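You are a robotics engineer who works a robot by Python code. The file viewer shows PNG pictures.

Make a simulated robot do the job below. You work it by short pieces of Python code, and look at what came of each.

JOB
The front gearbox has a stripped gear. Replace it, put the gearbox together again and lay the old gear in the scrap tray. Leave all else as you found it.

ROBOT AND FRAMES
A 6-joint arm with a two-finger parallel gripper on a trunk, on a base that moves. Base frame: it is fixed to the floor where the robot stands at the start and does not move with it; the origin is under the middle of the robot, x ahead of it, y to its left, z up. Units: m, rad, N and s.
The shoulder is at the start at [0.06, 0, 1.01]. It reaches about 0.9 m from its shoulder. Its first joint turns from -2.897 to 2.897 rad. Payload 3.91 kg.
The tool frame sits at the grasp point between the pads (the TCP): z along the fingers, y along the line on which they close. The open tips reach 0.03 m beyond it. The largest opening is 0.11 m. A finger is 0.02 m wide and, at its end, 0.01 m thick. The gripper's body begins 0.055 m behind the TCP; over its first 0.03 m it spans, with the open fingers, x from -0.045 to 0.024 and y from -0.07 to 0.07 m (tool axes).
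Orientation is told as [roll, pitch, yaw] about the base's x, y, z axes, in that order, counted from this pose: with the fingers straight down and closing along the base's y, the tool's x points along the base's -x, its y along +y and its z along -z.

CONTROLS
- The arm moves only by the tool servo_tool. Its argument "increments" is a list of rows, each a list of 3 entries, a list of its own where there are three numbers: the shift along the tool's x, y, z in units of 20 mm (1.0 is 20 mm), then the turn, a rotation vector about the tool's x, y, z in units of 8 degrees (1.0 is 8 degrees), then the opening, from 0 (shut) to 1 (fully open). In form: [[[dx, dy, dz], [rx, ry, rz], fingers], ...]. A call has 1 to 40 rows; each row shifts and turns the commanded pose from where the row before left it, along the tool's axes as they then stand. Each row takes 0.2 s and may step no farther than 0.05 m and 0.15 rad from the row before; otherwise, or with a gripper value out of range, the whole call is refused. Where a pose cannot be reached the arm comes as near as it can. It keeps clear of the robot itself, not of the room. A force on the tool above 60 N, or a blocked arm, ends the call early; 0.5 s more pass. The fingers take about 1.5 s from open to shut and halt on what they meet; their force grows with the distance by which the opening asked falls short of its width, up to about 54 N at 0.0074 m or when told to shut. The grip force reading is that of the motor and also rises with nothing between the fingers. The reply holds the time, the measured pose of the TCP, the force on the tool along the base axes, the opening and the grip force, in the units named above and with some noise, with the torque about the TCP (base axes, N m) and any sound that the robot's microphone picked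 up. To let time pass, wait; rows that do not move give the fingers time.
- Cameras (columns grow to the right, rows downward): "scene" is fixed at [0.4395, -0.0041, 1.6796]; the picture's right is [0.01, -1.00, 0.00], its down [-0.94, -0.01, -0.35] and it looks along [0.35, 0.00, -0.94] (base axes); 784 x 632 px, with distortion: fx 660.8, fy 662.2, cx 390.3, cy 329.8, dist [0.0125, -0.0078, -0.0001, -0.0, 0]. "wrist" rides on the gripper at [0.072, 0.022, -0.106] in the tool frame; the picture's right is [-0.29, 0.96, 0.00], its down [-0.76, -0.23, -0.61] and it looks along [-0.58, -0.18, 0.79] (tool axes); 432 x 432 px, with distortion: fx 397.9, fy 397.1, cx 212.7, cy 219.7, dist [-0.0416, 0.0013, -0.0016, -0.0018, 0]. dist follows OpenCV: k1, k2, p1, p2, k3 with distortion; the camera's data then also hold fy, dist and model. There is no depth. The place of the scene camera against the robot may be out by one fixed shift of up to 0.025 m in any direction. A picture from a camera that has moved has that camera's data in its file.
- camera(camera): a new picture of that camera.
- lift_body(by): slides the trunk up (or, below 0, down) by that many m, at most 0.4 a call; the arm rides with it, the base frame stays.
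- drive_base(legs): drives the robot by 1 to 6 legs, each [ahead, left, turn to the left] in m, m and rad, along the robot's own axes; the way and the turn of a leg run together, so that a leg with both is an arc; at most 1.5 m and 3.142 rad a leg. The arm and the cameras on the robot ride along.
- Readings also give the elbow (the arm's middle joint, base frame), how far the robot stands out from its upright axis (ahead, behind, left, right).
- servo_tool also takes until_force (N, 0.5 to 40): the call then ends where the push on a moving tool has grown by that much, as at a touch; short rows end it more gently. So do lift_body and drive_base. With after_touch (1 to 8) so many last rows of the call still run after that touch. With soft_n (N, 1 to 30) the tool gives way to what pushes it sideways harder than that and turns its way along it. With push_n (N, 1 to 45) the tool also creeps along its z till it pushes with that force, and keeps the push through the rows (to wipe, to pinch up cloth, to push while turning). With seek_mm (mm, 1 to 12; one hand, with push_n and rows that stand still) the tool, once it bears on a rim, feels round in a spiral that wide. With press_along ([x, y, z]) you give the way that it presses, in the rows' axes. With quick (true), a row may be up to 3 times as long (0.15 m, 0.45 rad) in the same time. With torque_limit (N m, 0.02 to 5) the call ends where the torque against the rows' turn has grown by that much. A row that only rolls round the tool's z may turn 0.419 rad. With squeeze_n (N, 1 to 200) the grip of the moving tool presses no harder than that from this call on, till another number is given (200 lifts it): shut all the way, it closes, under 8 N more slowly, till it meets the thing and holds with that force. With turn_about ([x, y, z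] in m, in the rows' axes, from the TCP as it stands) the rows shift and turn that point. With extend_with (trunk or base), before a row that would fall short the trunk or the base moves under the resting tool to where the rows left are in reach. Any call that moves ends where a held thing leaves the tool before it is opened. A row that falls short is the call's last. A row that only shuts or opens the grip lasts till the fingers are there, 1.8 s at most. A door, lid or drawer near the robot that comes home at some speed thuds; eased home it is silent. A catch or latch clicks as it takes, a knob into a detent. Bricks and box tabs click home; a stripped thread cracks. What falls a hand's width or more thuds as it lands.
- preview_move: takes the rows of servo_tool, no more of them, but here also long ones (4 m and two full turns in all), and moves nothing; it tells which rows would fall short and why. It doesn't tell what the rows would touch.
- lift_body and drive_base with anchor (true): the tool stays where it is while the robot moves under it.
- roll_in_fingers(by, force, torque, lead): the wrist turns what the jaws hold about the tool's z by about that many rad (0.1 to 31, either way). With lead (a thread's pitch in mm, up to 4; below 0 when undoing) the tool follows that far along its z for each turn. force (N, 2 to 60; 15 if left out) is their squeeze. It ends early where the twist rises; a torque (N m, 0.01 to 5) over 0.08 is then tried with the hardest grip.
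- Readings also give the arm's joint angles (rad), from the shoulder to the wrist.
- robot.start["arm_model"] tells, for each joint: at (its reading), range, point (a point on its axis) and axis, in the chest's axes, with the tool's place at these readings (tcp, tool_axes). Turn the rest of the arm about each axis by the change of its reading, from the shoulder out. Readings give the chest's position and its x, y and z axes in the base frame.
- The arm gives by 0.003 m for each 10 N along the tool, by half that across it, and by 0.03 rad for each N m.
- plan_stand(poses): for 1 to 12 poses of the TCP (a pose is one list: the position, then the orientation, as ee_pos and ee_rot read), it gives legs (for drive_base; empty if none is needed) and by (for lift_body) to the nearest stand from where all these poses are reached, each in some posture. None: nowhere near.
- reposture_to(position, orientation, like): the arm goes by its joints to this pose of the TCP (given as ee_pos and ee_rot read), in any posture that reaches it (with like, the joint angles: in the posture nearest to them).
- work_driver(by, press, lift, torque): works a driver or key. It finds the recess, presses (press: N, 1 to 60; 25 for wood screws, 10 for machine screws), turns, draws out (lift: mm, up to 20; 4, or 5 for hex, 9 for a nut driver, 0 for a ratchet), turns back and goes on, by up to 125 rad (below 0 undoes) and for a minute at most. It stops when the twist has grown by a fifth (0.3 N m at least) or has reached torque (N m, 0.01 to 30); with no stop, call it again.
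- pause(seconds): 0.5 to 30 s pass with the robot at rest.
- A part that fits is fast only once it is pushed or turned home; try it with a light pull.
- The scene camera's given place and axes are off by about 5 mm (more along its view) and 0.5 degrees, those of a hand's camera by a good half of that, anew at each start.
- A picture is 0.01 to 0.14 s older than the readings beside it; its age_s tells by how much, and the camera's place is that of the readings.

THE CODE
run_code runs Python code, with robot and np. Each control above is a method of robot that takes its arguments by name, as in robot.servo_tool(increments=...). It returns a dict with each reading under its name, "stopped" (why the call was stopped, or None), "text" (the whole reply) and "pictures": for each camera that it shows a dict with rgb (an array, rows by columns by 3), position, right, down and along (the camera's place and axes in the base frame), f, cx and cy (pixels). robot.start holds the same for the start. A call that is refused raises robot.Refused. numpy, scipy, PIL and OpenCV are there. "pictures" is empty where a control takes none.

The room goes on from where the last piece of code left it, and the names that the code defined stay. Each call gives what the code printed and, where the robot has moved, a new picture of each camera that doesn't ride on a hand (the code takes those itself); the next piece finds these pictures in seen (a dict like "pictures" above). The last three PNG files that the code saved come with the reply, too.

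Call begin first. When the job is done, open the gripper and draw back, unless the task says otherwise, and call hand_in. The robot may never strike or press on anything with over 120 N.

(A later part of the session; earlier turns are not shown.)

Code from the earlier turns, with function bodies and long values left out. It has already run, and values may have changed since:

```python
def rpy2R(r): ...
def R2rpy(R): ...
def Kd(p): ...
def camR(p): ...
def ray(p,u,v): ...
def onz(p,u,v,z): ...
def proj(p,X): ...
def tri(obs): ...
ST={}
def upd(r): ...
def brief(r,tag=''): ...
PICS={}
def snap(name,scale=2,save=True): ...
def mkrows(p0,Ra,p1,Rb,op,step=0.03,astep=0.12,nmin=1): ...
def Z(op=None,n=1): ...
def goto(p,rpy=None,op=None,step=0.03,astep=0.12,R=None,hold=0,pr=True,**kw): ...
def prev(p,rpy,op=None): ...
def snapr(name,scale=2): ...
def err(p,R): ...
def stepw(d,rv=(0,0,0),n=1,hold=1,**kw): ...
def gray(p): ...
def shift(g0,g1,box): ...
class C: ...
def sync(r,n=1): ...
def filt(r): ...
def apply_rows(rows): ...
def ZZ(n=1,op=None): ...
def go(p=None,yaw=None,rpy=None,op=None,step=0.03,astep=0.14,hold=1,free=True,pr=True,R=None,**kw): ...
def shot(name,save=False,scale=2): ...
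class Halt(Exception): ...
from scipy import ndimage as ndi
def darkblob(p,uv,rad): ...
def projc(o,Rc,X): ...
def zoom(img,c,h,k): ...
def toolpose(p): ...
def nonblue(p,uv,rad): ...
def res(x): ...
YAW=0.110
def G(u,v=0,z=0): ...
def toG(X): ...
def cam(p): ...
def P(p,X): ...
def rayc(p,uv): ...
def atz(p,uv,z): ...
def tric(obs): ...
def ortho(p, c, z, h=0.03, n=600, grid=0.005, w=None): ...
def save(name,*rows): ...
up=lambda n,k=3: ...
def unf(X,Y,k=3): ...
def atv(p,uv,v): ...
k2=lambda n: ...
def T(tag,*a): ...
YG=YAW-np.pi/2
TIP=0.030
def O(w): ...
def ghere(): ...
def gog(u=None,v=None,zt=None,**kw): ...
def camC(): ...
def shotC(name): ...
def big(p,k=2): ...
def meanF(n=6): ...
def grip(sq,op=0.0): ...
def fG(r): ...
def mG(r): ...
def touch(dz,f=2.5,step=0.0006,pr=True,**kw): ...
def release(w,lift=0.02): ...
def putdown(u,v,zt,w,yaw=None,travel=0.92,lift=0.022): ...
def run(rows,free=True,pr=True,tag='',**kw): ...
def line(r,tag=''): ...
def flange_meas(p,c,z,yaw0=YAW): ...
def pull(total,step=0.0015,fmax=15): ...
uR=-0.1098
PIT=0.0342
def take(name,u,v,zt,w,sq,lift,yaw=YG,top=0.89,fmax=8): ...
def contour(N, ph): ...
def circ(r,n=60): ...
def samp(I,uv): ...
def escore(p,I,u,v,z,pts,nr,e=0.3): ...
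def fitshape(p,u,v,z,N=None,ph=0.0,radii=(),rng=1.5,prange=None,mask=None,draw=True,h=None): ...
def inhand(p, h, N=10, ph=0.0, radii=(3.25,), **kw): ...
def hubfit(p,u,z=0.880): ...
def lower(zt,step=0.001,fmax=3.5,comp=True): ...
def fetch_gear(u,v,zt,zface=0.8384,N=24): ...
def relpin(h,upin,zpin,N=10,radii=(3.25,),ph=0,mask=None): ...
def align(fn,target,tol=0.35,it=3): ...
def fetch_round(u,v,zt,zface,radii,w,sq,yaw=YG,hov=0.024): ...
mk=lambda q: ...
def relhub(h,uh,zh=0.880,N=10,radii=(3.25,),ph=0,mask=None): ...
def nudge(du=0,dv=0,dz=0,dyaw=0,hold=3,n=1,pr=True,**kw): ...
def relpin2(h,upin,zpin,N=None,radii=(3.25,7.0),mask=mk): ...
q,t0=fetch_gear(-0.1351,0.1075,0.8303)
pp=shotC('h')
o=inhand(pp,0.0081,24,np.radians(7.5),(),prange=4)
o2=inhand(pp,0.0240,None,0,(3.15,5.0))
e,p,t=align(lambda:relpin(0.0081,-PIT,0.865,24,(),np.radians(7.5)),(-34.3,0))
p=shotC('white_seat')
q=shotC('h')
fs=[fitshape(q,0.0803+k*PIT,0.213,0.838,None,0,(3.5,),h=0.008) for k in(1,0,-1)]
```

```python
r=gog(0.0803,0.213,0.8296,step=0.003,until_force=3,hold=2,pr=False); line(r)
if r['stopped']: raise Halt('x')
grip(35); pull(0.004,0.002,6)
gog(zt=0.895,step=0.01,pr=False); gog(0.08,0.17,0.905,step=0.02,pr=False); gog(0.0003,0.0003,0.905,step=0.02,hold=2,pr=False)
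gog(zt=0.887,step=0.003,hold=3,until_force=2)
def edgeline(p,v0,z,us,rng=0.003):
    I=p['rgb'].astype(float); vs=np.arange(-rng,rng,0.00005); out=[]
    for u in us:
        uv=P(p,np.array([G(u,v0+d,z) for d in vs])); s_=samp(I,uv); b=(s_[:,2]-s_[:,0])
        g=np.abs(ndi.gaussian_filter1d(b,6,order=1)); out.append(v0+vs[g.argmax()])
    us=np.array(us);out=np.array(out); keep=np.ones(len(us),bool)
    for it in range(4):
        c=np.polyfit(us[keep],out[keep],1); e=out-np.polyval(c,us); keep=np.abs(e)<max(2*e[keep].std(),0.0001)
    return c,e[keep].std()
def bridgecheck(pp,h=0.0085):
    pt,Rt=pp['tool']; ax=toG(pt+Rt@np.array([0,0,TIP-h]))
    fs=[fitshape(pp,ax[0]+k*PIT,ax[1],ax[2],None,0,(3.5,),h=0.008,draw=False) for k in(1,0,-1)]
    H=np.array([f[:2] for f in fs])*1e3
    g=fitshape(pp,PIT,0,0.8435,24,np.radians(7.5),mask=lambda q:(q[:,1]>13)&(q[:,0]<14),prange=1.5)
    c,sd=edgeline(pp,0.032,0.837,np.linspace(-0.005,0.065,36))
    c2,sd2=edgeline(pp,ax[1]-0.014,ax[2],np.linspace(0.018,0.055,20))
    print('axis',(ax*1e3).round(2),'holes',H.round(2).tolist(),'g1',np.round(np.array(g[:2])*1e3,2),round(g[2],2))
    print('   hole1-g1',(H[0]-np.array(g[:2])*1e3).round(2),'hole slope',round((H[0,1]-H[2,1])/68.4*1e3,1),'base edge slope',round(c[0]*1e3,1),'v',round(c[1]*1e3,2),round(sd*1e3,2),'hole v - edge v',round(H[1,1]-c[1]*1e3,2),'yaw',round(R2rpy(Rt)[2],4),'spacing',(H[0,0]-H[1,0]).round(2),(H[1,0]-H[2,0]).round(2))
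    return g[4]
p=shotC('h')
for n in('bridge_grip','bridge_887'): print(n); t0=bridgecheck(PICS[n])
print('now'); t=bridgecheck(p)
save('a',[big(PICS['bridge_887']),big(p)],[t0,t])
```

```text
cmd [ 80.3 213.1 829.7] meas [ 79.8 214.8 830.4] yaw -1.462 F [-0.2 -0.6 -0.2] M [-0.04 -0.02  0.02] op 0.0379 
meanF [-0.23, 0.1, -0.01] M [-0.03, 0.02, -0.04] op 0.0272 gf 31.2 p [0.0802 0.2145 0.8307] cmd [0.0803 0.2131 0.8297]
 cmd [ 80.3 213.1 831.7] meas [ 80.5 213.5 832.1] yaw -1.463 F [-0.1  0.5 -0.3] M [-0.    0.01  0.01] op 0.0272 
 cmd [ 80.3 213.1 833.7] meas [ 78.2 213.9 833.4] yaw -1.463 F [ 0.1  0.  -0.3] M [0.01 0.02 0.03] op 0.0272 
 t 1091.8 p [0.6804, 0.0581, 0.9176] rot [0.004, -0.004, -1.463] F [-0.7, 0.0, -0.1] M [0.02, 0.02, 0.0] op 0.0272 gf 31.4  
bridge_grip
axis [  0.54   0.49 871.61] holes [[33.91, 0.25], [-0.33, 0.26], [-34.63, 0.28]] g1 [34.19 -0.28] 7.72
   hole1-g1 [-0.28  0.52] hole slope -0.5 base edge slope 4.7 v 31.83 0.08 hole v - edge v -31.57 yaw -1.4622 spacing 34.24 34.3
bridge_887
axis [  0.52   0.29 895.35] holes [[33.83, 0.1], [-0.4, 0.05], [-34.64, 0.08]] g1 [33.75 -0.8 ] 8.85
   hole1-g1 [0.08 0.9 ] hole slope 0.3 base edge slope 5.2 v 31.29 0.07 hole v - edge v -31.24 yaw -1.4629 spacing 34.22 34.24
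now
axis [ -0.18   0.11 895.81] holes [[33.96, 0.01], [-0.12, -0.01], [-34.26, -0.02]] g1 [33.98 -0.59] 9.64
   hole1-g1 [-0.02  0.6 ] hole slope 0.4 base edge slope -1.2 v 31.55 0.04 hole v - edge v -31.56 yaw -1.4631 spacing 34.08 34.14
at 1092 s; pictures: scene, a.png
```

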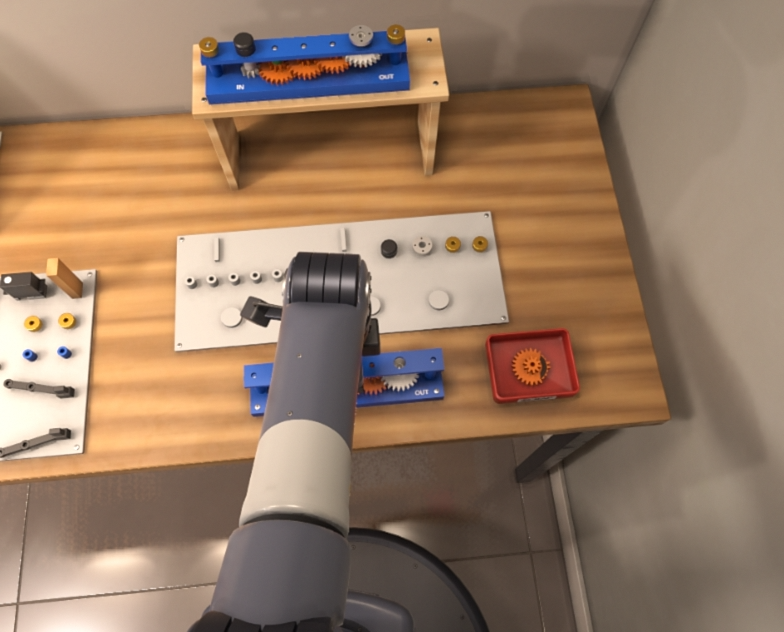

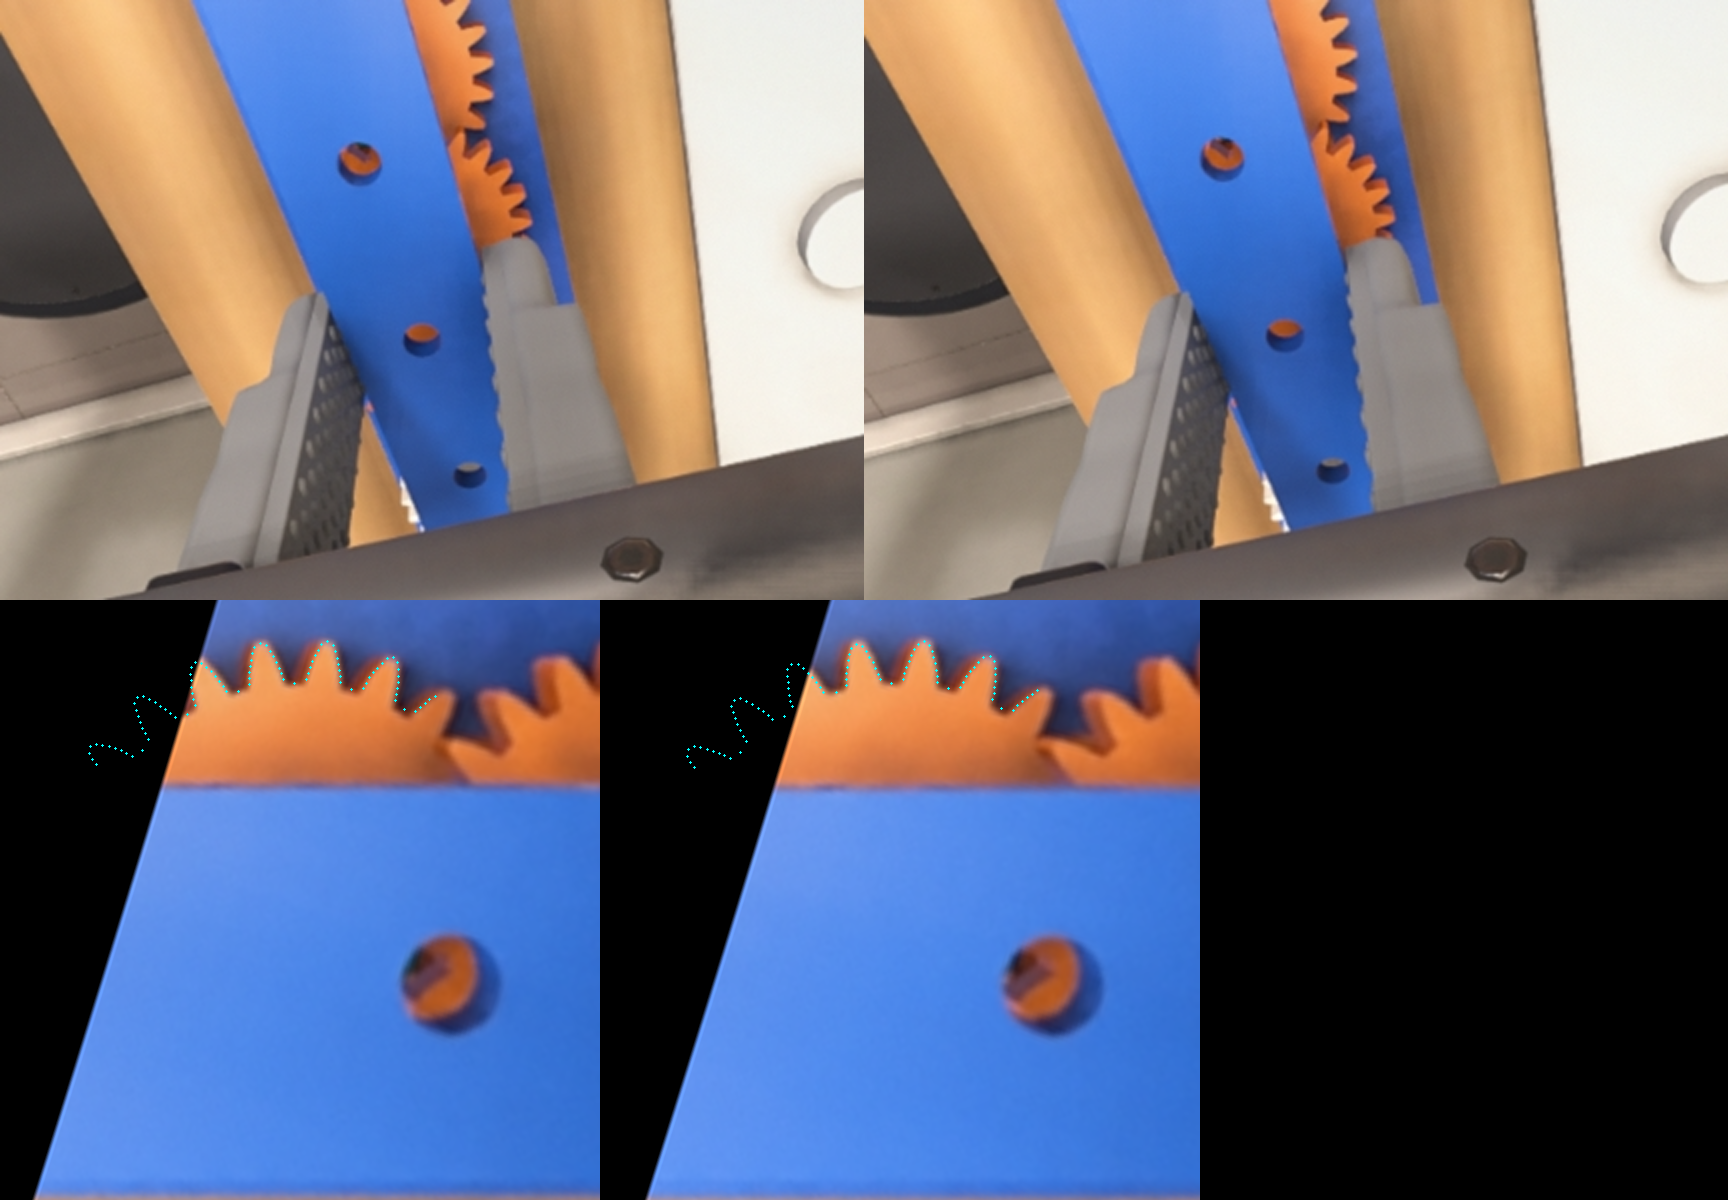

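```python
ok=lower(0.861,0.001,fmax=2.0)
p=shotC('bridge_seat'); save('a',[big(PICS['bridge_grip']),big(p)])
```

```text
cmd [  0.3   0.4 886.1] meas [  0.6  -0.6 886.4] yaw -1.463 F [-0.  -0.3 -0.2] M [ 0.01  0.02 -0.04] op 0.0272 
 cmd [  0.3   0.4 885.1] meas [  0.2   0.7 885. ] yaw -1.463 F [ 0.2 -0.  -0.7] M [-0.    0.03  0.02] op 0.0272 
 cmd [  0.3   0.4 884. ] meas [ -0.2   1.3 883. ] yaw -1.463 F [ 0.2 -0.1 -0.3] M [ 0.01 -0.01  0.  ] op 0.0272 
 cmd [  0.3   0.4 883. ] meas [  0.    1.7 882.5] yaw -1.463 F [ 0.1 -0.1 -0.5] M [ 0.02  0.03 -0.01] op 0.0272 
 cmd [  0.3   0.4 881.9] meas [  0.3   0.4 881.1] yaw -1.463 F [ 0.   0.  -0.5] M [-0.    0.01  0.04] op 0.0272 
 cmd [  0.3   0.4 880.9] meas [  0.8   1.3 880.1] yaw -1.463 F [ 0.1 -0.4 -0.5] M [0.01 0.01 0.  ] op 0.0272 
 cmd [  0.3   0.4 879.8] meas [  0.8  -0.  879.3] yaw -1.463 F [ 0.1 -0.1 -0.6] M [-0.02 -0.03 -0.01] op 0.0272 
 cmd [  0.3   0.4 878.8] meas [  0.4   0.2 878.8] yaw -1.463 F [ 1.   0.  -0.4] M [-0.    0.02  0.01] op 0.0272 
 cmd [  0.3   0.4 877.8] meas [ -0.3   1.5 877.9] yaw -1.463 F [-0.1 -0.1 -0.5] M [ 0.   -0.03  0.02] op 0.0272 
 cmd [  0.3   0.4 876.8] meas [ -0.3  -0.2 877.5] yaw -1.463 F [ 1.4  0.3 -0.4] M [-0.01  0.06  0.02] op 0.0272 
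 cmd [  0.4   0.4 875.8] meas [  0.5   1.3 874.8] yaw -1.463 F [ 0.2 -0.2 -0.3] M [ 0.   -0.03 -0.03] op 0.0272 
 cmd [  0.4   0.4 874.7] meas [ -0.4   0.6 873.9] yaw -1.463 F [-0.  -0.4 -0.1] M [-0.02  0.01  0.01] op 0.0272 
 cmd [  0.4   0.4 873.7] meas [ -0.1   1.  873.5] yaw -1.463 F [ 0.2  0.5 -0.4] M [ 0.04  0.03 -0.04] op 0.0272 
 cmd [  0.4   0.4 872.7] meas [ -1.4   0.3 874.1] yaw -1.463 F [ 1.4 -0.3 -0.3] M [0.03 0.02 0.  ] op 0.0272 
 cmd [  0.6   0.4 871.8] meas [  0.    0.  872.9] yaw -1.463 F [-0.1 -0.  -0.3] M [-0.02 -0.01  0.  ] op 0.0272 
 cmd [  0.6   0.4 870.8] meas [  0.3   1.  871.6] yaw -1.463 F [ 0.9  0.  -0.3] M [0.02 0.02 0.  ] op 0.0272 
 cmd [  0.6   0.4 869.9] meas [  0.5   1.3 871.1] yaw -1.463 F [-0.1 -0.5 -0.7] M [-0.01 -0.02 -0.02] op 0.0272 
 cmd [  0.6   0.4 868.9] meas [  0.9   0.6 869.3] yaw -1.463 F [-0.2 -0.   1. ] M [ 0.05 -0.1   0.01] op 0.0272 
 cmd [  0.6   0.4 867.9] meas [  1.1   0.8 868.9] yaw -1.463 F [ 0.1 -0.7  2.7] M [ 0.02 -0.2  -0.02] op 0.0272 
resistance
at 1113 s; pictures: scene, a.png
```

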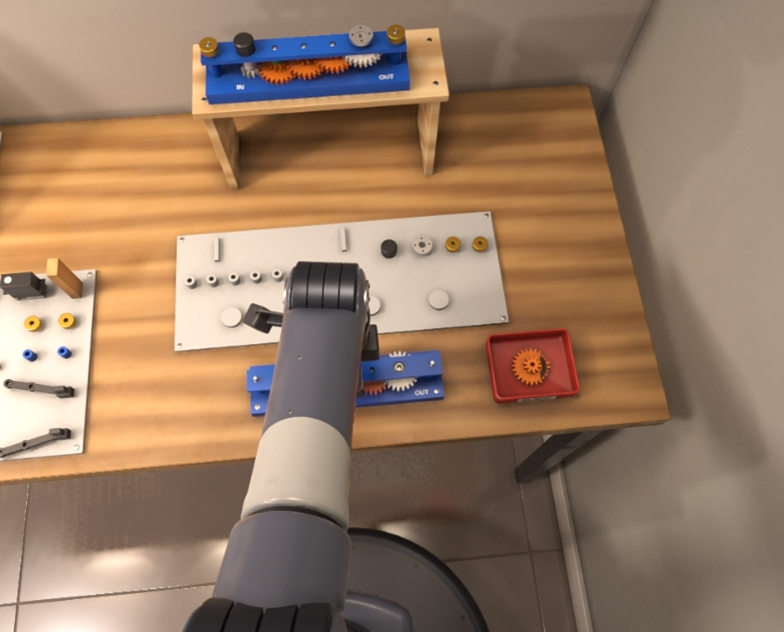

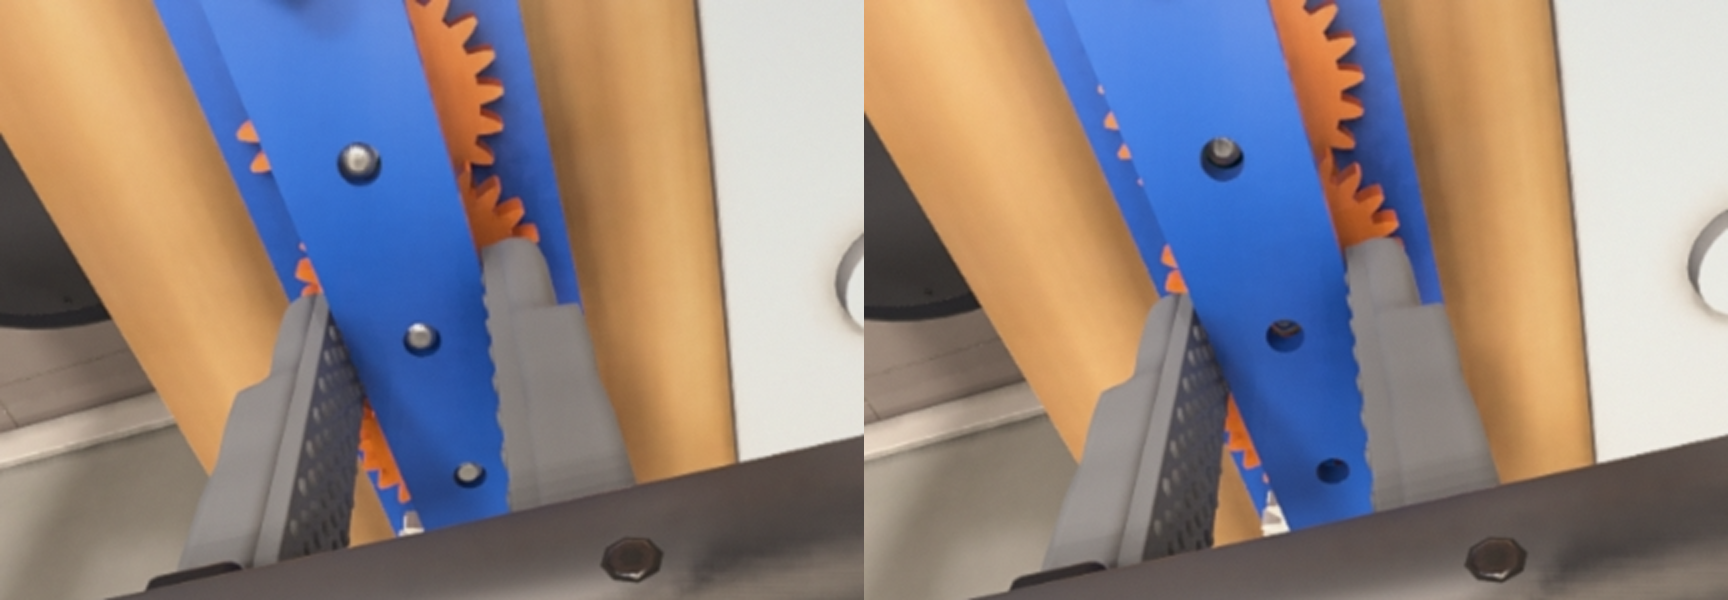

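```python
bridgecheck(p)
r=nudge(dz=0.0004,hold=5)
for du,dv,dy in [(0.0004,0,0),(0,0.0003,-0.002),(0.0003,0,0),(0,0.0003,-0.002)]:
    r=nudge(du=du,dv=dv,dyaw=dy,hold=6)
    if fG(r)[2]<0.2 and abs(mG(r)[1])<0.05: break
```

```text
axis [  0.44   0.6  876.82] holes [[34.67, 0.53], [0.5, 0.49], [-33.85, 0.4]] g1 [34.71 -0.04] 8.99
   hole1-g1 [-0.03  0.56] hole slope 1.8 base edge slope 2.9 v 31.94 0.05 hole v - edge v -31.46 yaw -1.4631 spacing 34.17 34.36
 cmd [  0.6   0.4 868.3] meas [  0.4   1.  869.2] yaw -1.463 F [ 0.5 -0.2  1.9] M [ 0.06 -0.14  0.01] op 0.0272 
 cmd [  1.    0.4 868.3] meas [  0.7   0.6 869. ] yaw -1.464 F [-0.2  0.   2.1] M [ 0.04 -0.24  0.03] op 0.0272 
 cmd [  1.    0.7 868.3] meas [  0.8   0.9 869.2] yaw -1.464 F [-0.3 -0.2  2. ] M [ 0.03 -0.16 -0.01] op 0.0272 
 cmd [  1.3   0.7 868.3] meas [  0.8   0.9 869.2] yaw -1.464 F [-0.2 -0.2  1.9] M [ 0.01 -0.12  0.  ] op 0.0272 
 cmd [  1.3   1.  868.3] meas [  0.8   0.9 869.2] yaw -1.462 F [-0.1 -0.1  1.4] M [ 0.03 -0.15 -0.03] op 0.0272
at 1120 s; pictures: scene
```

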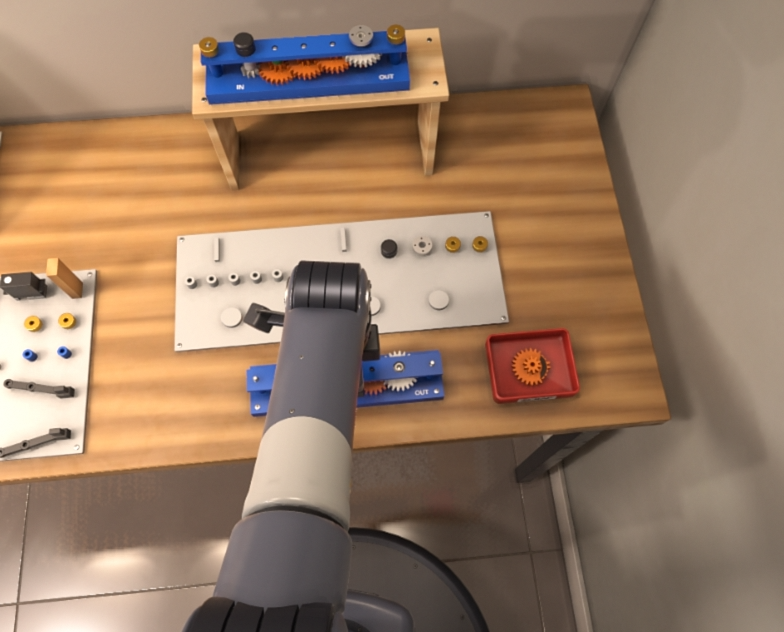

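```python
cu,cv=0.0006,0.0004
nudge(dyaw=0.004,hold=2)
for a in [45,0,-45,-90,-135,180,135,90]:
    g=ghere(); tu=cu+0.0011*np.cos(np.radians(a)); tv=cv+0.0011*np.sin(np.radians(a))
    r=nudge(du=tu-g[0],dv=tv-g[1],hold=6)
    if fG(r)[2]<0.4 and abs(mG(r)[1])<0.08 or np.abs(fG(r)).max()>7: break
p=shotC('h'); bridgecheck(p); save('a',big(p))
```

```text
cmd [  1.3   1.  868.3] meas [  0.8   0.9 869.2] yaw -1.464 F [ 0.5 -0.2  1.8] M [-0.01 -0.13  0.  ] op 0.0272 
 cmd [  1.3   1.1 868.3] meas [  1.    1.1 868.9] yaw -1.464 F [-0.1 -0.5  2.6] M [ 0.02 -0.23  0.  ] op 0.0272 
 cmd [  1.7   0.4 868.3] meas [  1.1   0.5 869.1] yaw -1.462 F [ 0.1 -0.3  2.8] M [-0.02 -0.12  0.04] op 0.0272 
 cmd [  1.4  -0.3 868.3] meas [ -0.6   0.  868.7] yaw -1.463 F [-0.1  0.4  1.2] M [-0.01  0.05  0.02] op 0.0272 
 cmd [  0.6  -0.7 868.3] meas [  0.3  -0.9 867.6] yaw -1.463 F [ 0.2 -0.3 -0.8] M [-0.    0.01  0.  ] op 0.0272 
axis [  0.52  -0.56 876.68] holes [[34.72, -0.63], [0.59, -0.68], [-33.61, -0.69]] g1 [34.68 -0.53] 8.86
   hole1-g1 [ 0.04 -0.1 ] hole slope 0.8 base edge slope 6.5 v 31.45 0.12 hole v - edge v -32.13 yaw -1.4626 spacing 34.13 34.2
at 1127 s; pictures: scene, a.png
```

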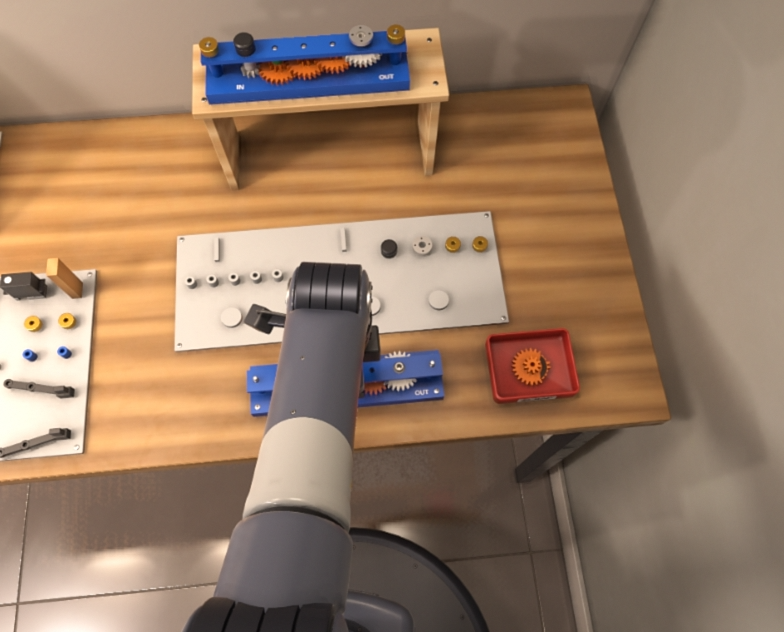

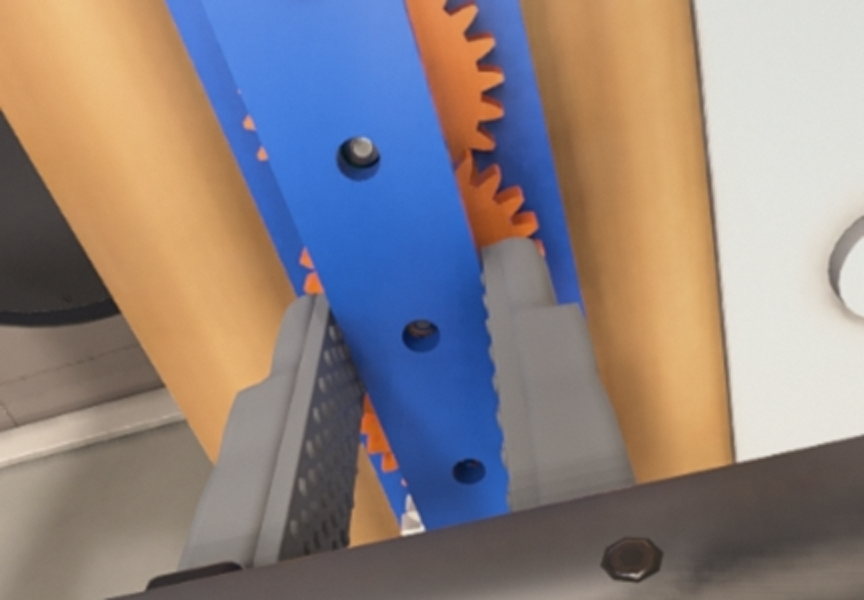

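```python
ok=lower(0.861,0.001,fmax=2.0)
p=shotC('bridge_seat'); save('a',[big(PICS['bridge_grip']),big(p)])
```

```text
cmd [  0.6  -0.7 867.3] meas [ -0.2  -1.2 867.2] yaw -1.463 F [ 0.3  1.2 -0.3] M [-0.04 -0.02  0.03] op 0.0272 
 cmd [  0.6  -0.6 866.2] meas [  1.1   0.4 865.9] yaw -1.463 F [ 0.3 -0.1 -0.6] M [-0.01 -0.02 -0.01] op 0.0272 
 cmd [  0.6  -0.6 865.2] meas [ -0.3  -0.8 864.5] yaw -1.463 F [0.9 1.2 0.4] M [-0.02  0.04 -0.01] op 0.0272 
 cmd [  0.6  -0.5 864.2] meas [ -0.   -0.5 864. ] yaw -1.463 F [-0.1 -0.4 -0.8] M [-0.    0.01 -0.02] op 0.0272 
 cmd [  0.6  -0.5 863.2] meas [ -0.4  -0.1 863.1] yaw -1.463 F [0.4 0.7 0.8] M [-0.05  0.19  0.09] op 0.0272 
 cmd [  0.6  -0.5 862.2] meas [ -0.6  -0.1 863.1] yaw -1.463 F [ 1.4 -0.3  3.8] M [ 0.01  0.05 -0.01] op 0.0272 
resistance
at 1133 s; pictures: scene, a.png
```

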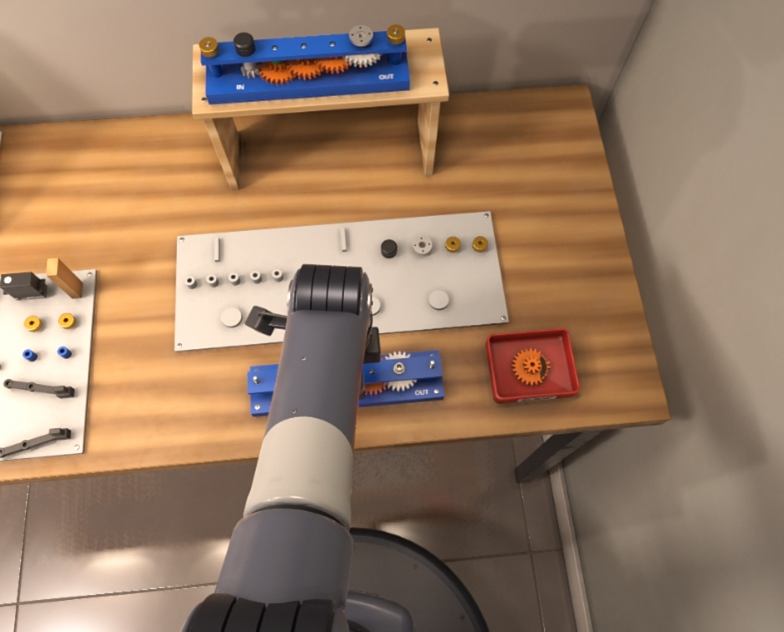

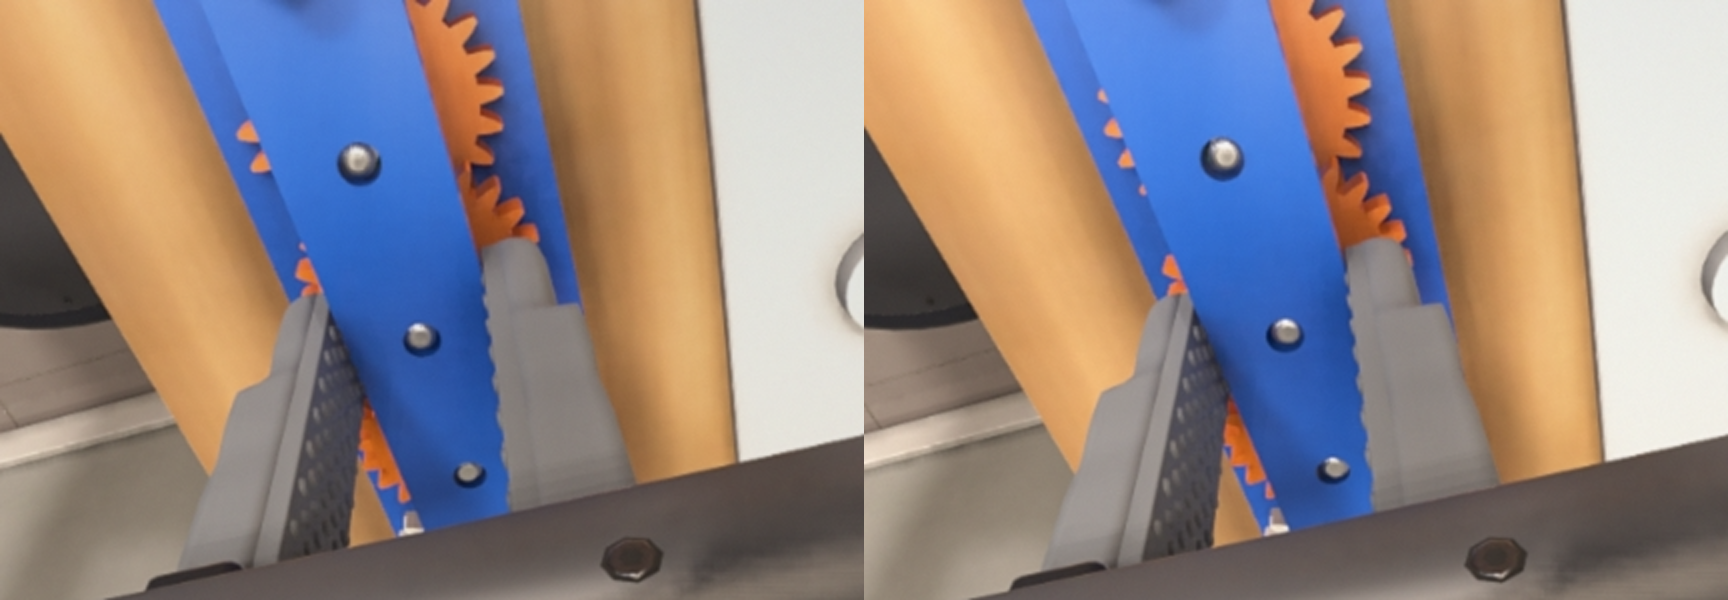

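```python
nudge(dz=0.001,dv=0.0004); release(0.040,0.03)
YN=YG+np.radians(15)
q,t0=fetch_round(-0.1645,0.189,0.828,0.8362,(3.3,10.6),0.032,20,yaw=YN)
mk2=lambda q:np.abs(q[:,1]*np.cos(0.26)+q[:,0]*np.sin(0.26)*-1)<8
o=inhand(q,0.0082,None,0,(3.3,10.6),mask=mk2); print(o[0],'ref',inhand(PICS['nutR_hand2'],0.0085,None,0,(3.3,10.6),mask=mk2)[0])
gog(zt=0.91,pr=False); gog(uR-o[0][0]*1e-3,0.0,0.91,pr=False); gog(zt=0.891,step=0.004,hold=3,until_force=2)
e,p,t=align(lambda:relhub(0.0082,-2*PIT,N=None,radii=(3.3,10.6),mask=mk2),(-41.4,0)); print(e)
save('a',[t0,o[1]],[big(p),t])
```

```text
cmd [  0.6  -0.1 863.2] meas [  0.4  -0.6 862.8] yaw -1.463 F [ 0.5 -0.5  1.2] M [ 0.04  0.02 -0.01] op 0.0272 
open cmd [  0.6  -0.1 863.2] meas [  0.7  -0.1 862.5] yaw -1.463 F [0.2 0.1 0.3] M [0.01 0.02 0.  ] op 0.0405 
up cmd [  0.5  -0.1 893.2] meas [ -0.4  -0.3 892.8] yaw -1.463 F [ 0.1 -0.   0.4] M [-0.01  0.03  0.04] op 0.0405 
found [-0.1649  0.1884] 6.64 tool [-0.1648  0.1901  0.8777]
 cmd [-164.8  188.5  827.9] meas [-163.7  189.2  827.3] yaw -1.199 F [-0.   0.1 -0.7] M [-0.    0.02  0.01] op 0.032 
meanF [-0.11, 0.02, 0.2] M [0.0, 0.02, -0.04] op 0.0194 gf 16.2 p [-0.1644  0.1878  0.8278] cmd [-0.1648  0.1885  0.8279]
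 cmd [-164.8  188.5  829.9] meas [-165.   187.6  829.3] yaw -1.197 F [ 0.1 -0.1 -0.2] M [ 0.   -0.02 -0.03] op 0.0194 
 cmd [-164.8  188.5  831.8] meas [-163.8  187.7  830.9] yaw -1.197 F [ 0.1 -0.3 -0.2] M [-0.02 -0.   -0.03] op 0.0194 
[ -0.94  -0.21 -14.37] ref [ -0.07  -0.46 -14.7 ]
 t 1157.4 p [0.6918, -0.0511, 0.9215] rot [-0.003, 0.003, -1.196] F [-0.1, 0.0, -0.8] M [0.01, -0.05, 0.02] op 0.0194 gf 16.2  
axis [-109.08   -0.34  899.62] inhand [ -0.89  -0.17 -14.84] hub [-69.13   0.28] part-hub [-40.85  -0.78]
 cmd [-109.3    0.6  891.1] meas [-108.8    0.7  891.5] yaw -1.196 F [ 0.2  0.4 -0.7] M [-0.06 -0.01  0.01] op 0.0194 
axis [-109.24    0.7   899.46] inhand [ -0.89  -0.16 -14.77] hub [-68.35  -0.09] part-hub [-41.78   0.63]
 cmd [-109.     0.1  891.2] meas [-108.8    0.8  893. ] yaw -1.196 F [-0.1  0.1 -0.2] M [-0.    0.03 -0.01] op 0.0194 
axis [-109.18    0.09  900.2 ] inhand [ -0.89  -0.18 -14.76] hub [-68.59  -0.1 ] part-hub [-41.48   0.01]
[ 0.08236362 -0.00968251]
at 1159 s; pictures: scene, a.png
```

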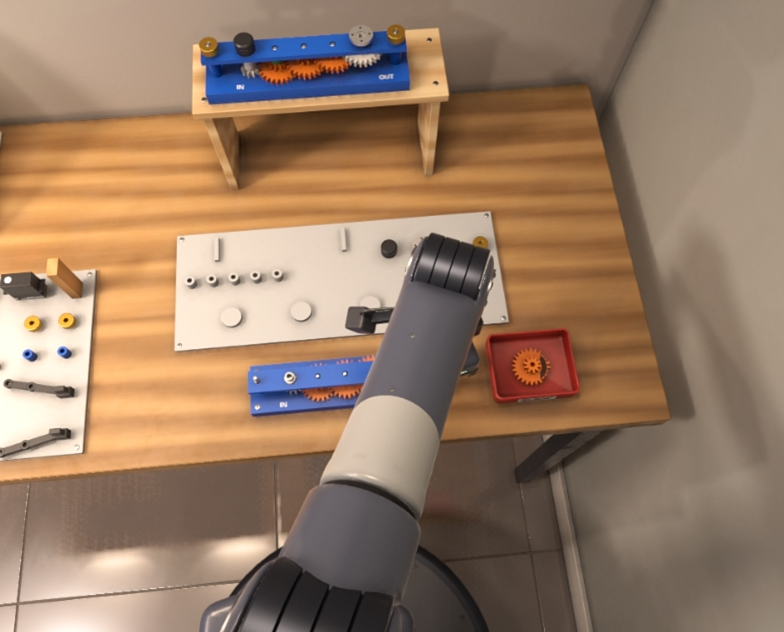

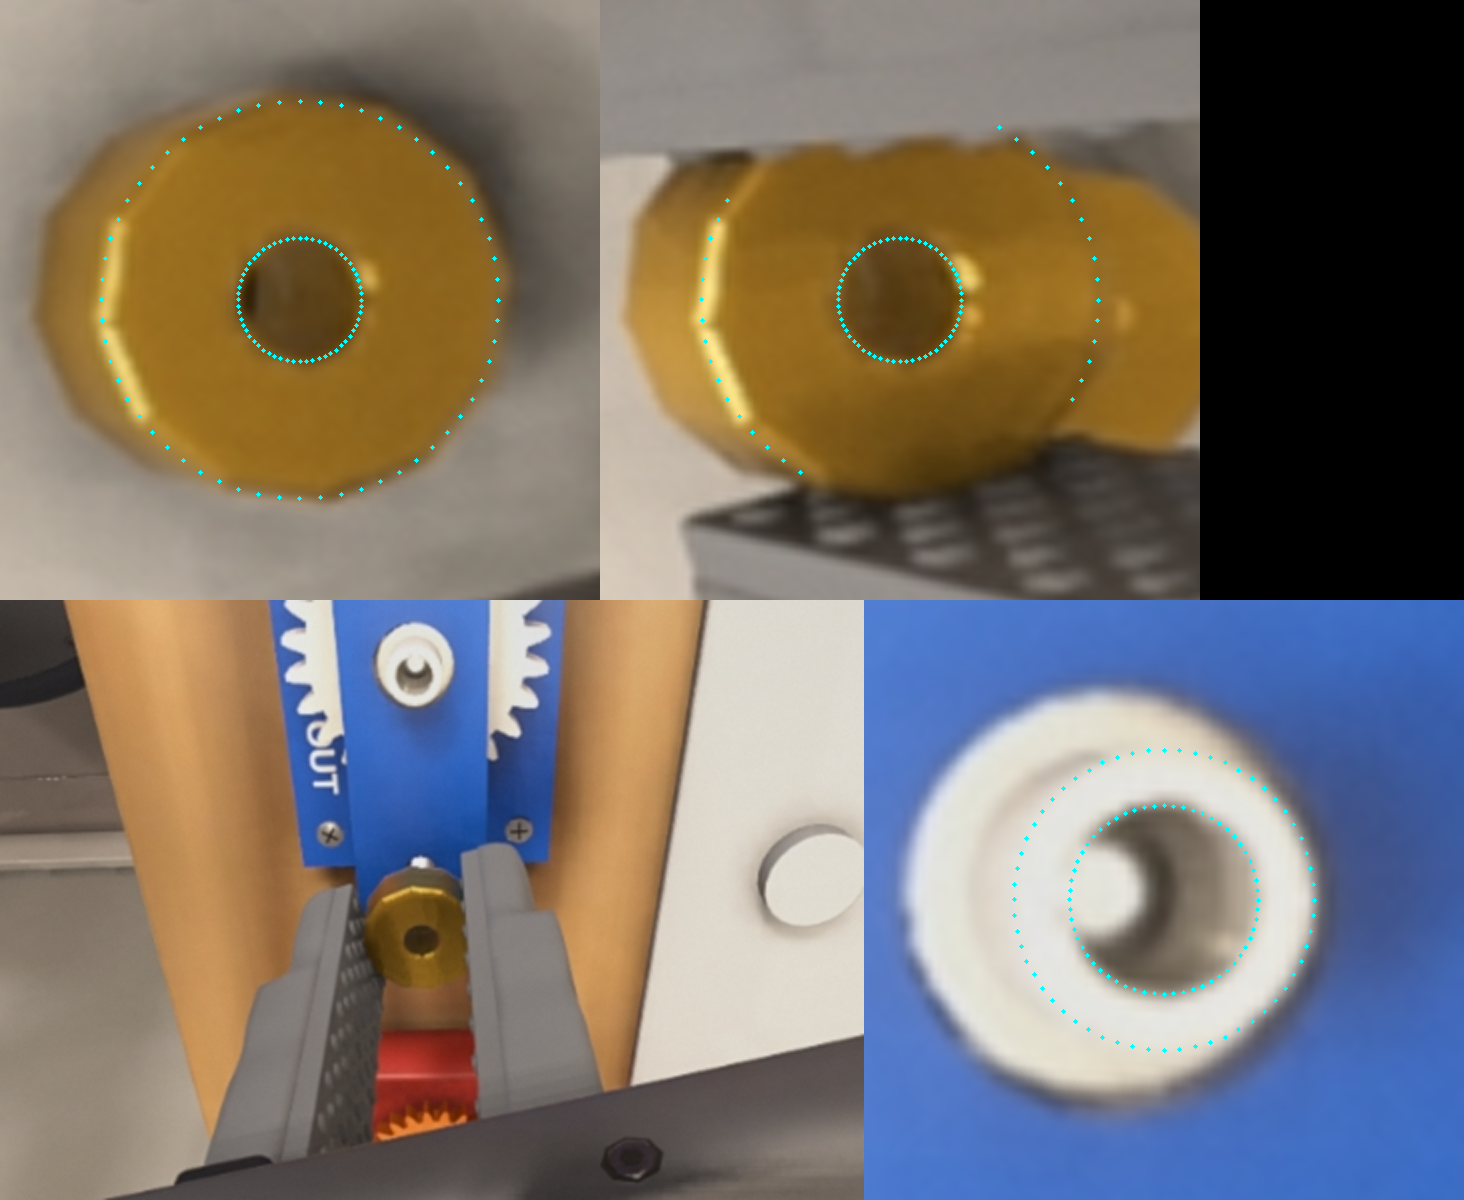

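```python
ok=lower(0.876,0.001,fmax=2.0)
p=shotC('h'); save('a',[big(PICS['nutR_on']),big(p)])
```

```text
cmd [-109.     0.1  890.2] meas [-108.9   -0.2  889.8] yaw -1.196 F [ 0.3  0.  -0.4] M [-0.01 -0.01  0.03] op 0.0194 
 cmd [-109.     0.1  889.2] meas [-108.8    0.3  889.3] yaw -1.196 F [ 0.1  0.2 -0. ] M [ 0.02 -0.01  0.  ] op 0.0194 
 cmd [-109.     0.1  888.2] meas [-109.2    0.2  888.7] yaw -1.196 F [ 0.4  0.1 -0.2] M [0.02 0.01 0.  ] op 0.0194 
 cmd [-109.     0.1  887.3] meas [-109.     0.7  888.3] yaw -1.196 F [-0.1  0.  -0.4] M [ 0.02 -0.02  0.02] op 0.0194 
 cmd [-109.     0.1  886.3] meas [-109.    -0.2  886. ] yaw -1.196 F [ 0.2 -0.2 -0.6] M [ 0.01 -0.01  0.01] op 0.0194 
 cmd [-109.     0.1  885.3] meas [-109.7   -0.6  885.6] yaw -1.196 F [-0.  -0.1 -0. ] M [ 0.03  0.   -0.01] op 0.0194 
 cmd [-109.     0.1  884.4] meas [-109.3   -0.5  886. ] yaw -1.196 F [-0.3 -0.3 -0.2] M [-0.02 -0.03  0.01] op 0.0194 
 cmd [-109.     0.1  883.3] meas [-109.5    0.1  882.4] yaw -1.196 F [ 0.3  0.1 -0.2] M [-0.04  0.02 -0.02] op 0.0194 
 cmd [-109.     0.1  882.4] meas [-109.6    0.4  883.2] yaw -1.196 F [ 0.1  0.2 -0.2] M [-0.03 -0.02  0.02] op 0.0194 
 cmd [-109.     0.1  881.5] meas [-108.3   -0.7  882.3] yaw -1.196 F [-0.2  0.5 -0.3] M [ 0.   -0.01  0.01] op 0.0194 
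 cmd [-109.     0.1  880.5] meas [-108.1   -1.   881.9] yaw -1.196 F [-0.2  1.  -0.2] M [-0.03 -0.01  0.  ] op 0.0194 
 cmd [-109.     0.1  879.5] meas [-109.2   -0.1  880.6] yaw -1.196 F [ 0.1  0.1 -0.4] M [ 0.03  0.   -0.01] op 0.0194 
 cmd [-109.     0.1  878.5] meas [-107.9   -1.2  877.8] yaw -1.196 F [-0.8  1.5 -1.2] M [-0.05 -0.03  0.02] op 0.0194 
 cmd [-109.     0.2  877.5] meas [-107.9   -1.2  877.7] yaw -1.196 F [-1.1  2.1  1. ] M [-0.06 -0.01  0.03] op 0.0194 
 cmd [-109.1    0.4  876.5] meas [-107.9   -1.2  877.7] yaw -1.196 F [-1.  -0.4  3.9] M [-0.03 -0.    0.02] op 0.0194 
resistance
at 1176 s; pictures: scene, a.png
```

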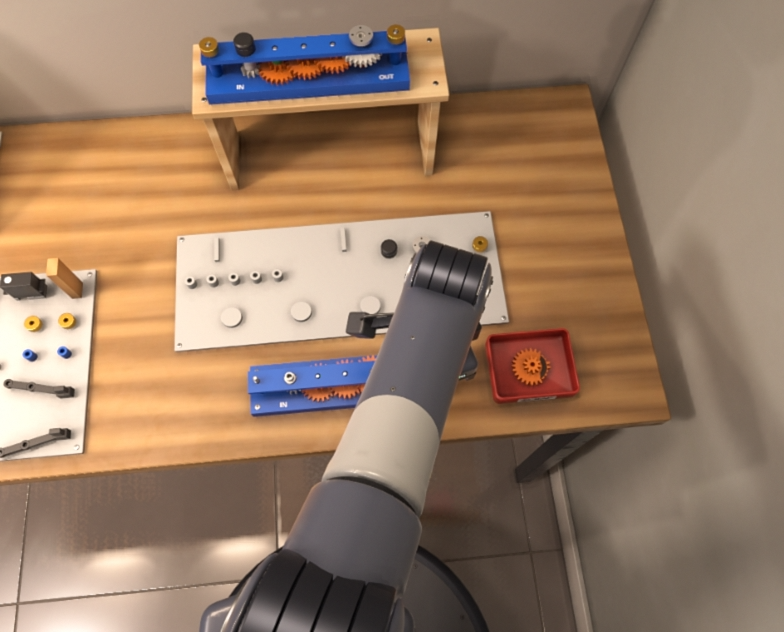

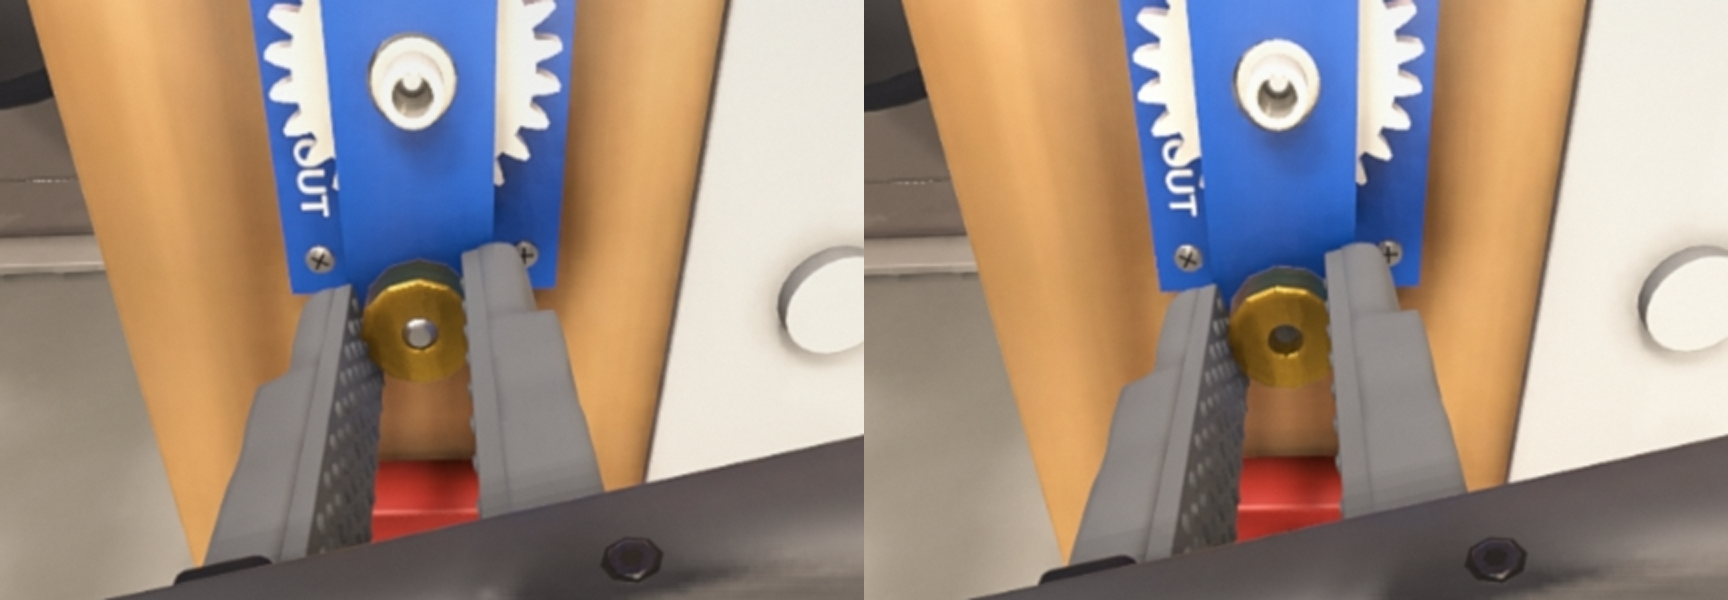

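```python
nudge(dz=0.001); release(0.030,0)
gog(uR-0.0001,0.0001,0.8787,hold=2,pr=False)
p0=shotC('h')
r=upd(robot.roll_in_fingers(by=25,force=20,lead=1.0,torque=0.25)); print(r['text']); sync(r); C.op=r['opening']/0.11
p=shotC('h'); save('a',[big(p0),big(p)]); print(ghere())
```

```text
cmd [-109.1    0.4  877.5] meas [-107.9   -1.2  877.7] yaw -1.196 F [-0.8 -1.2  1.3] M [0.02 0.04 0.  ] op 0.0194 
open cmd [-109.1    0.4  877.5] meas [-107.8   -0.6  877.4] yaw -1.196 F [-0.3 -0.2  0.2] M [ 0.   -0.01 -0.01] op 0.0299 
time: 1246.8
ee_pos: [0.6923, -0.0533, 0.9068]
ee_rot: [0.008, 0.002, -2.954]
wrist_force: [0.0, 0.3, 0.6]
mean force: [-0.58, -0.17, -0.46]
moment: [-0.01, -0.02, 0.0]
opening: 0.0316
finger_force: 0.1
joint angles: [0.309, 0.33, 0.0, 1.562, -0.007, 1.243, 2.646]
elbow: [0.3967, 0.0447, 1.2472]
trunk travel left (down, up): [-0.332, 0.258]
robot x, y, heading: [0.2505, 0.0716, -0.002]
stands out: [0.542, 0.296, 0.296, 0.296]
chest position: [0.2525, 0.0716, 0.8916]
chest axes: [[1.0, 0.0001, -0.0005], [-0.0001, 1.0, -0.0002], [0.0005, 0.0002, 1.0]]
fingers rolled: 20.595
strokes: 8
[-0.1118 -0.0007  0.8768]
at 1247 s; pictures: scene, a.png
```

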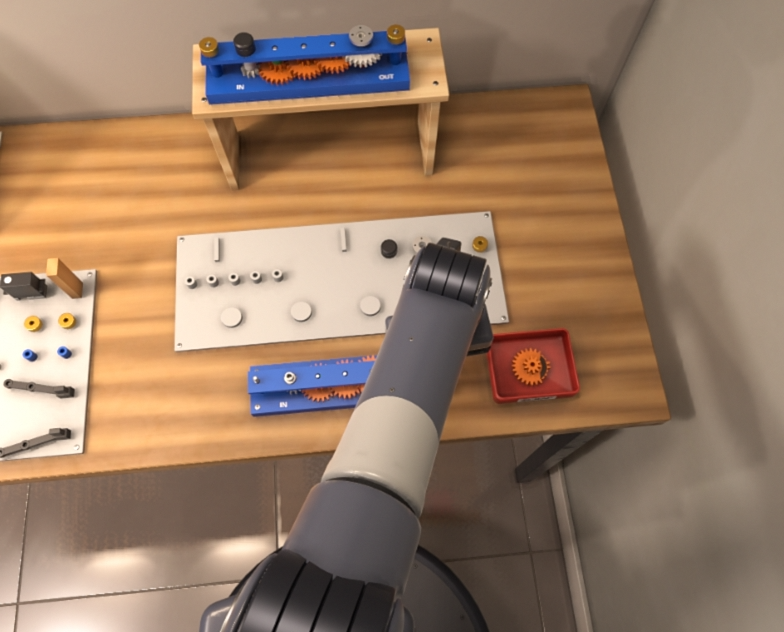

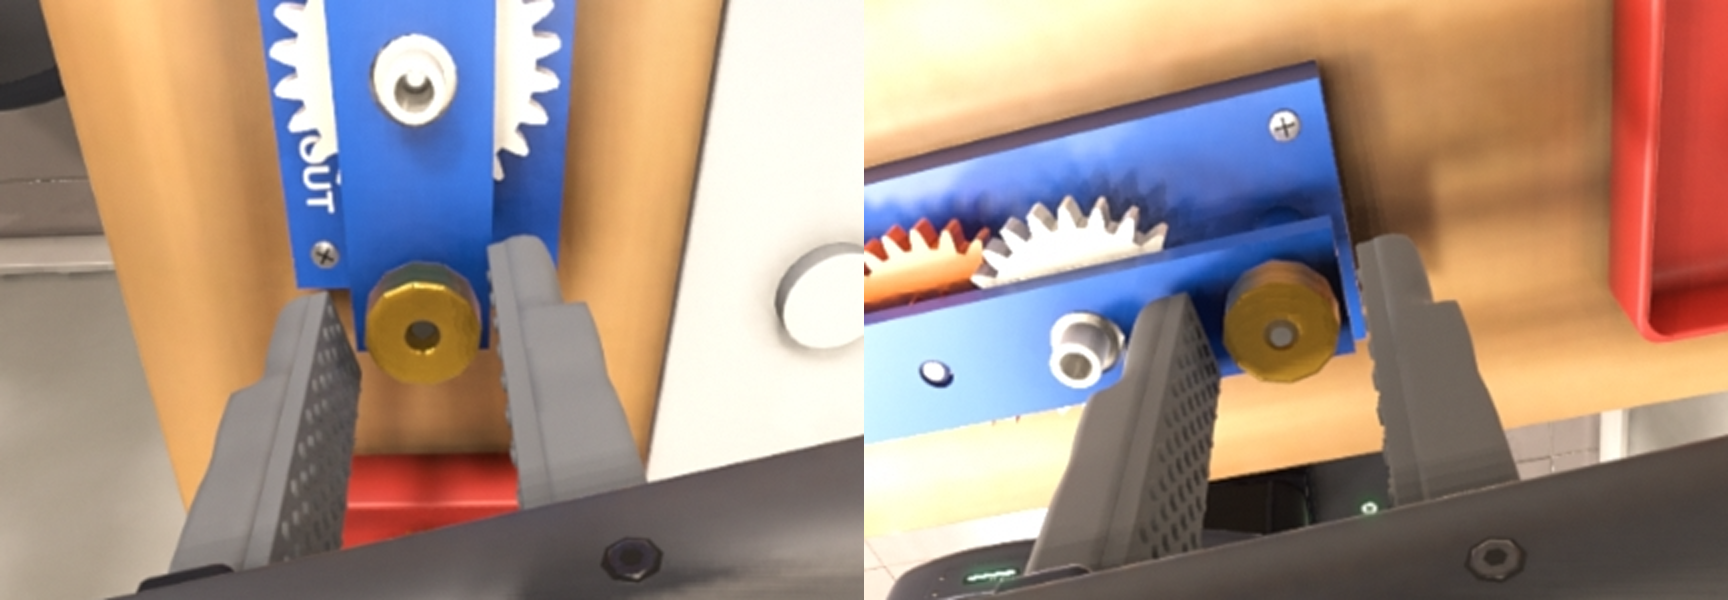

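```python
def recentre(u,v,zt,yaws):
    for y in yaws: gog(yaw=y,pr=False)
    gog(u,v,zt,hold=2,pr=False); line(ST['r'])
recentre(uR,0.0,0.8762,[-2.2,-1.5,-0.8,0.0,0.6,1.2])
r=upd(robot.roll_in_fingers(by=15,force=20,lead=1.0,torque=0.25)); print(r['text']); sync(r); C.op=r['opening']/0.11
p=shotC('h'); save('a',[big(p)]); print(ghere())
```

```text
cmd [-109.9   -0.2  876.3] meas [-110.4   -1.5  877. ] yaw 1.196 F [ 0.1  0.1 -0.2] M [-0.03 -0.03  0.  ] op 0.0316 
time: 1283.3
ee_pos: [0.6935, -0.0504, 0.9067]
ee_rot: [-0.004, 0.005, -0.446]
wrist_force: [-0.1, -0.3, -0.2]
mean force: [-0.3, -0.01, -0.11]
moment: [0.06, -0.03, -0.01]
opening: 0.0332
finger_force: 0.1
joint angles: [0.309, 0.335, 0.0, 1.555, -0.002, 1.257, 0.138]
elbow: [0.3992, 0.0446, 1.2441]
trunk travel left (down, up): [-0.332, 0.258]
robot x, y, heading: [0.2505, 0.0716, -0.002]
stands out: [0.491, 0.296, 0.296, 0.296]
chest position: [0.2524, 0.0717, 0.8916]
chest axes: [[1.0, 0.0001, -0.0004], [-0.0001, 1.0, -0.0002], [0.0004, 0.0002, 1.0]]
fingers rolled: 5.131
strokes: 4
stopped: the twist at the wrist rose to the torque asked for
[-0.1091  0.0008  0.8767]
at 1283 s; pictures: scene, a.png
```

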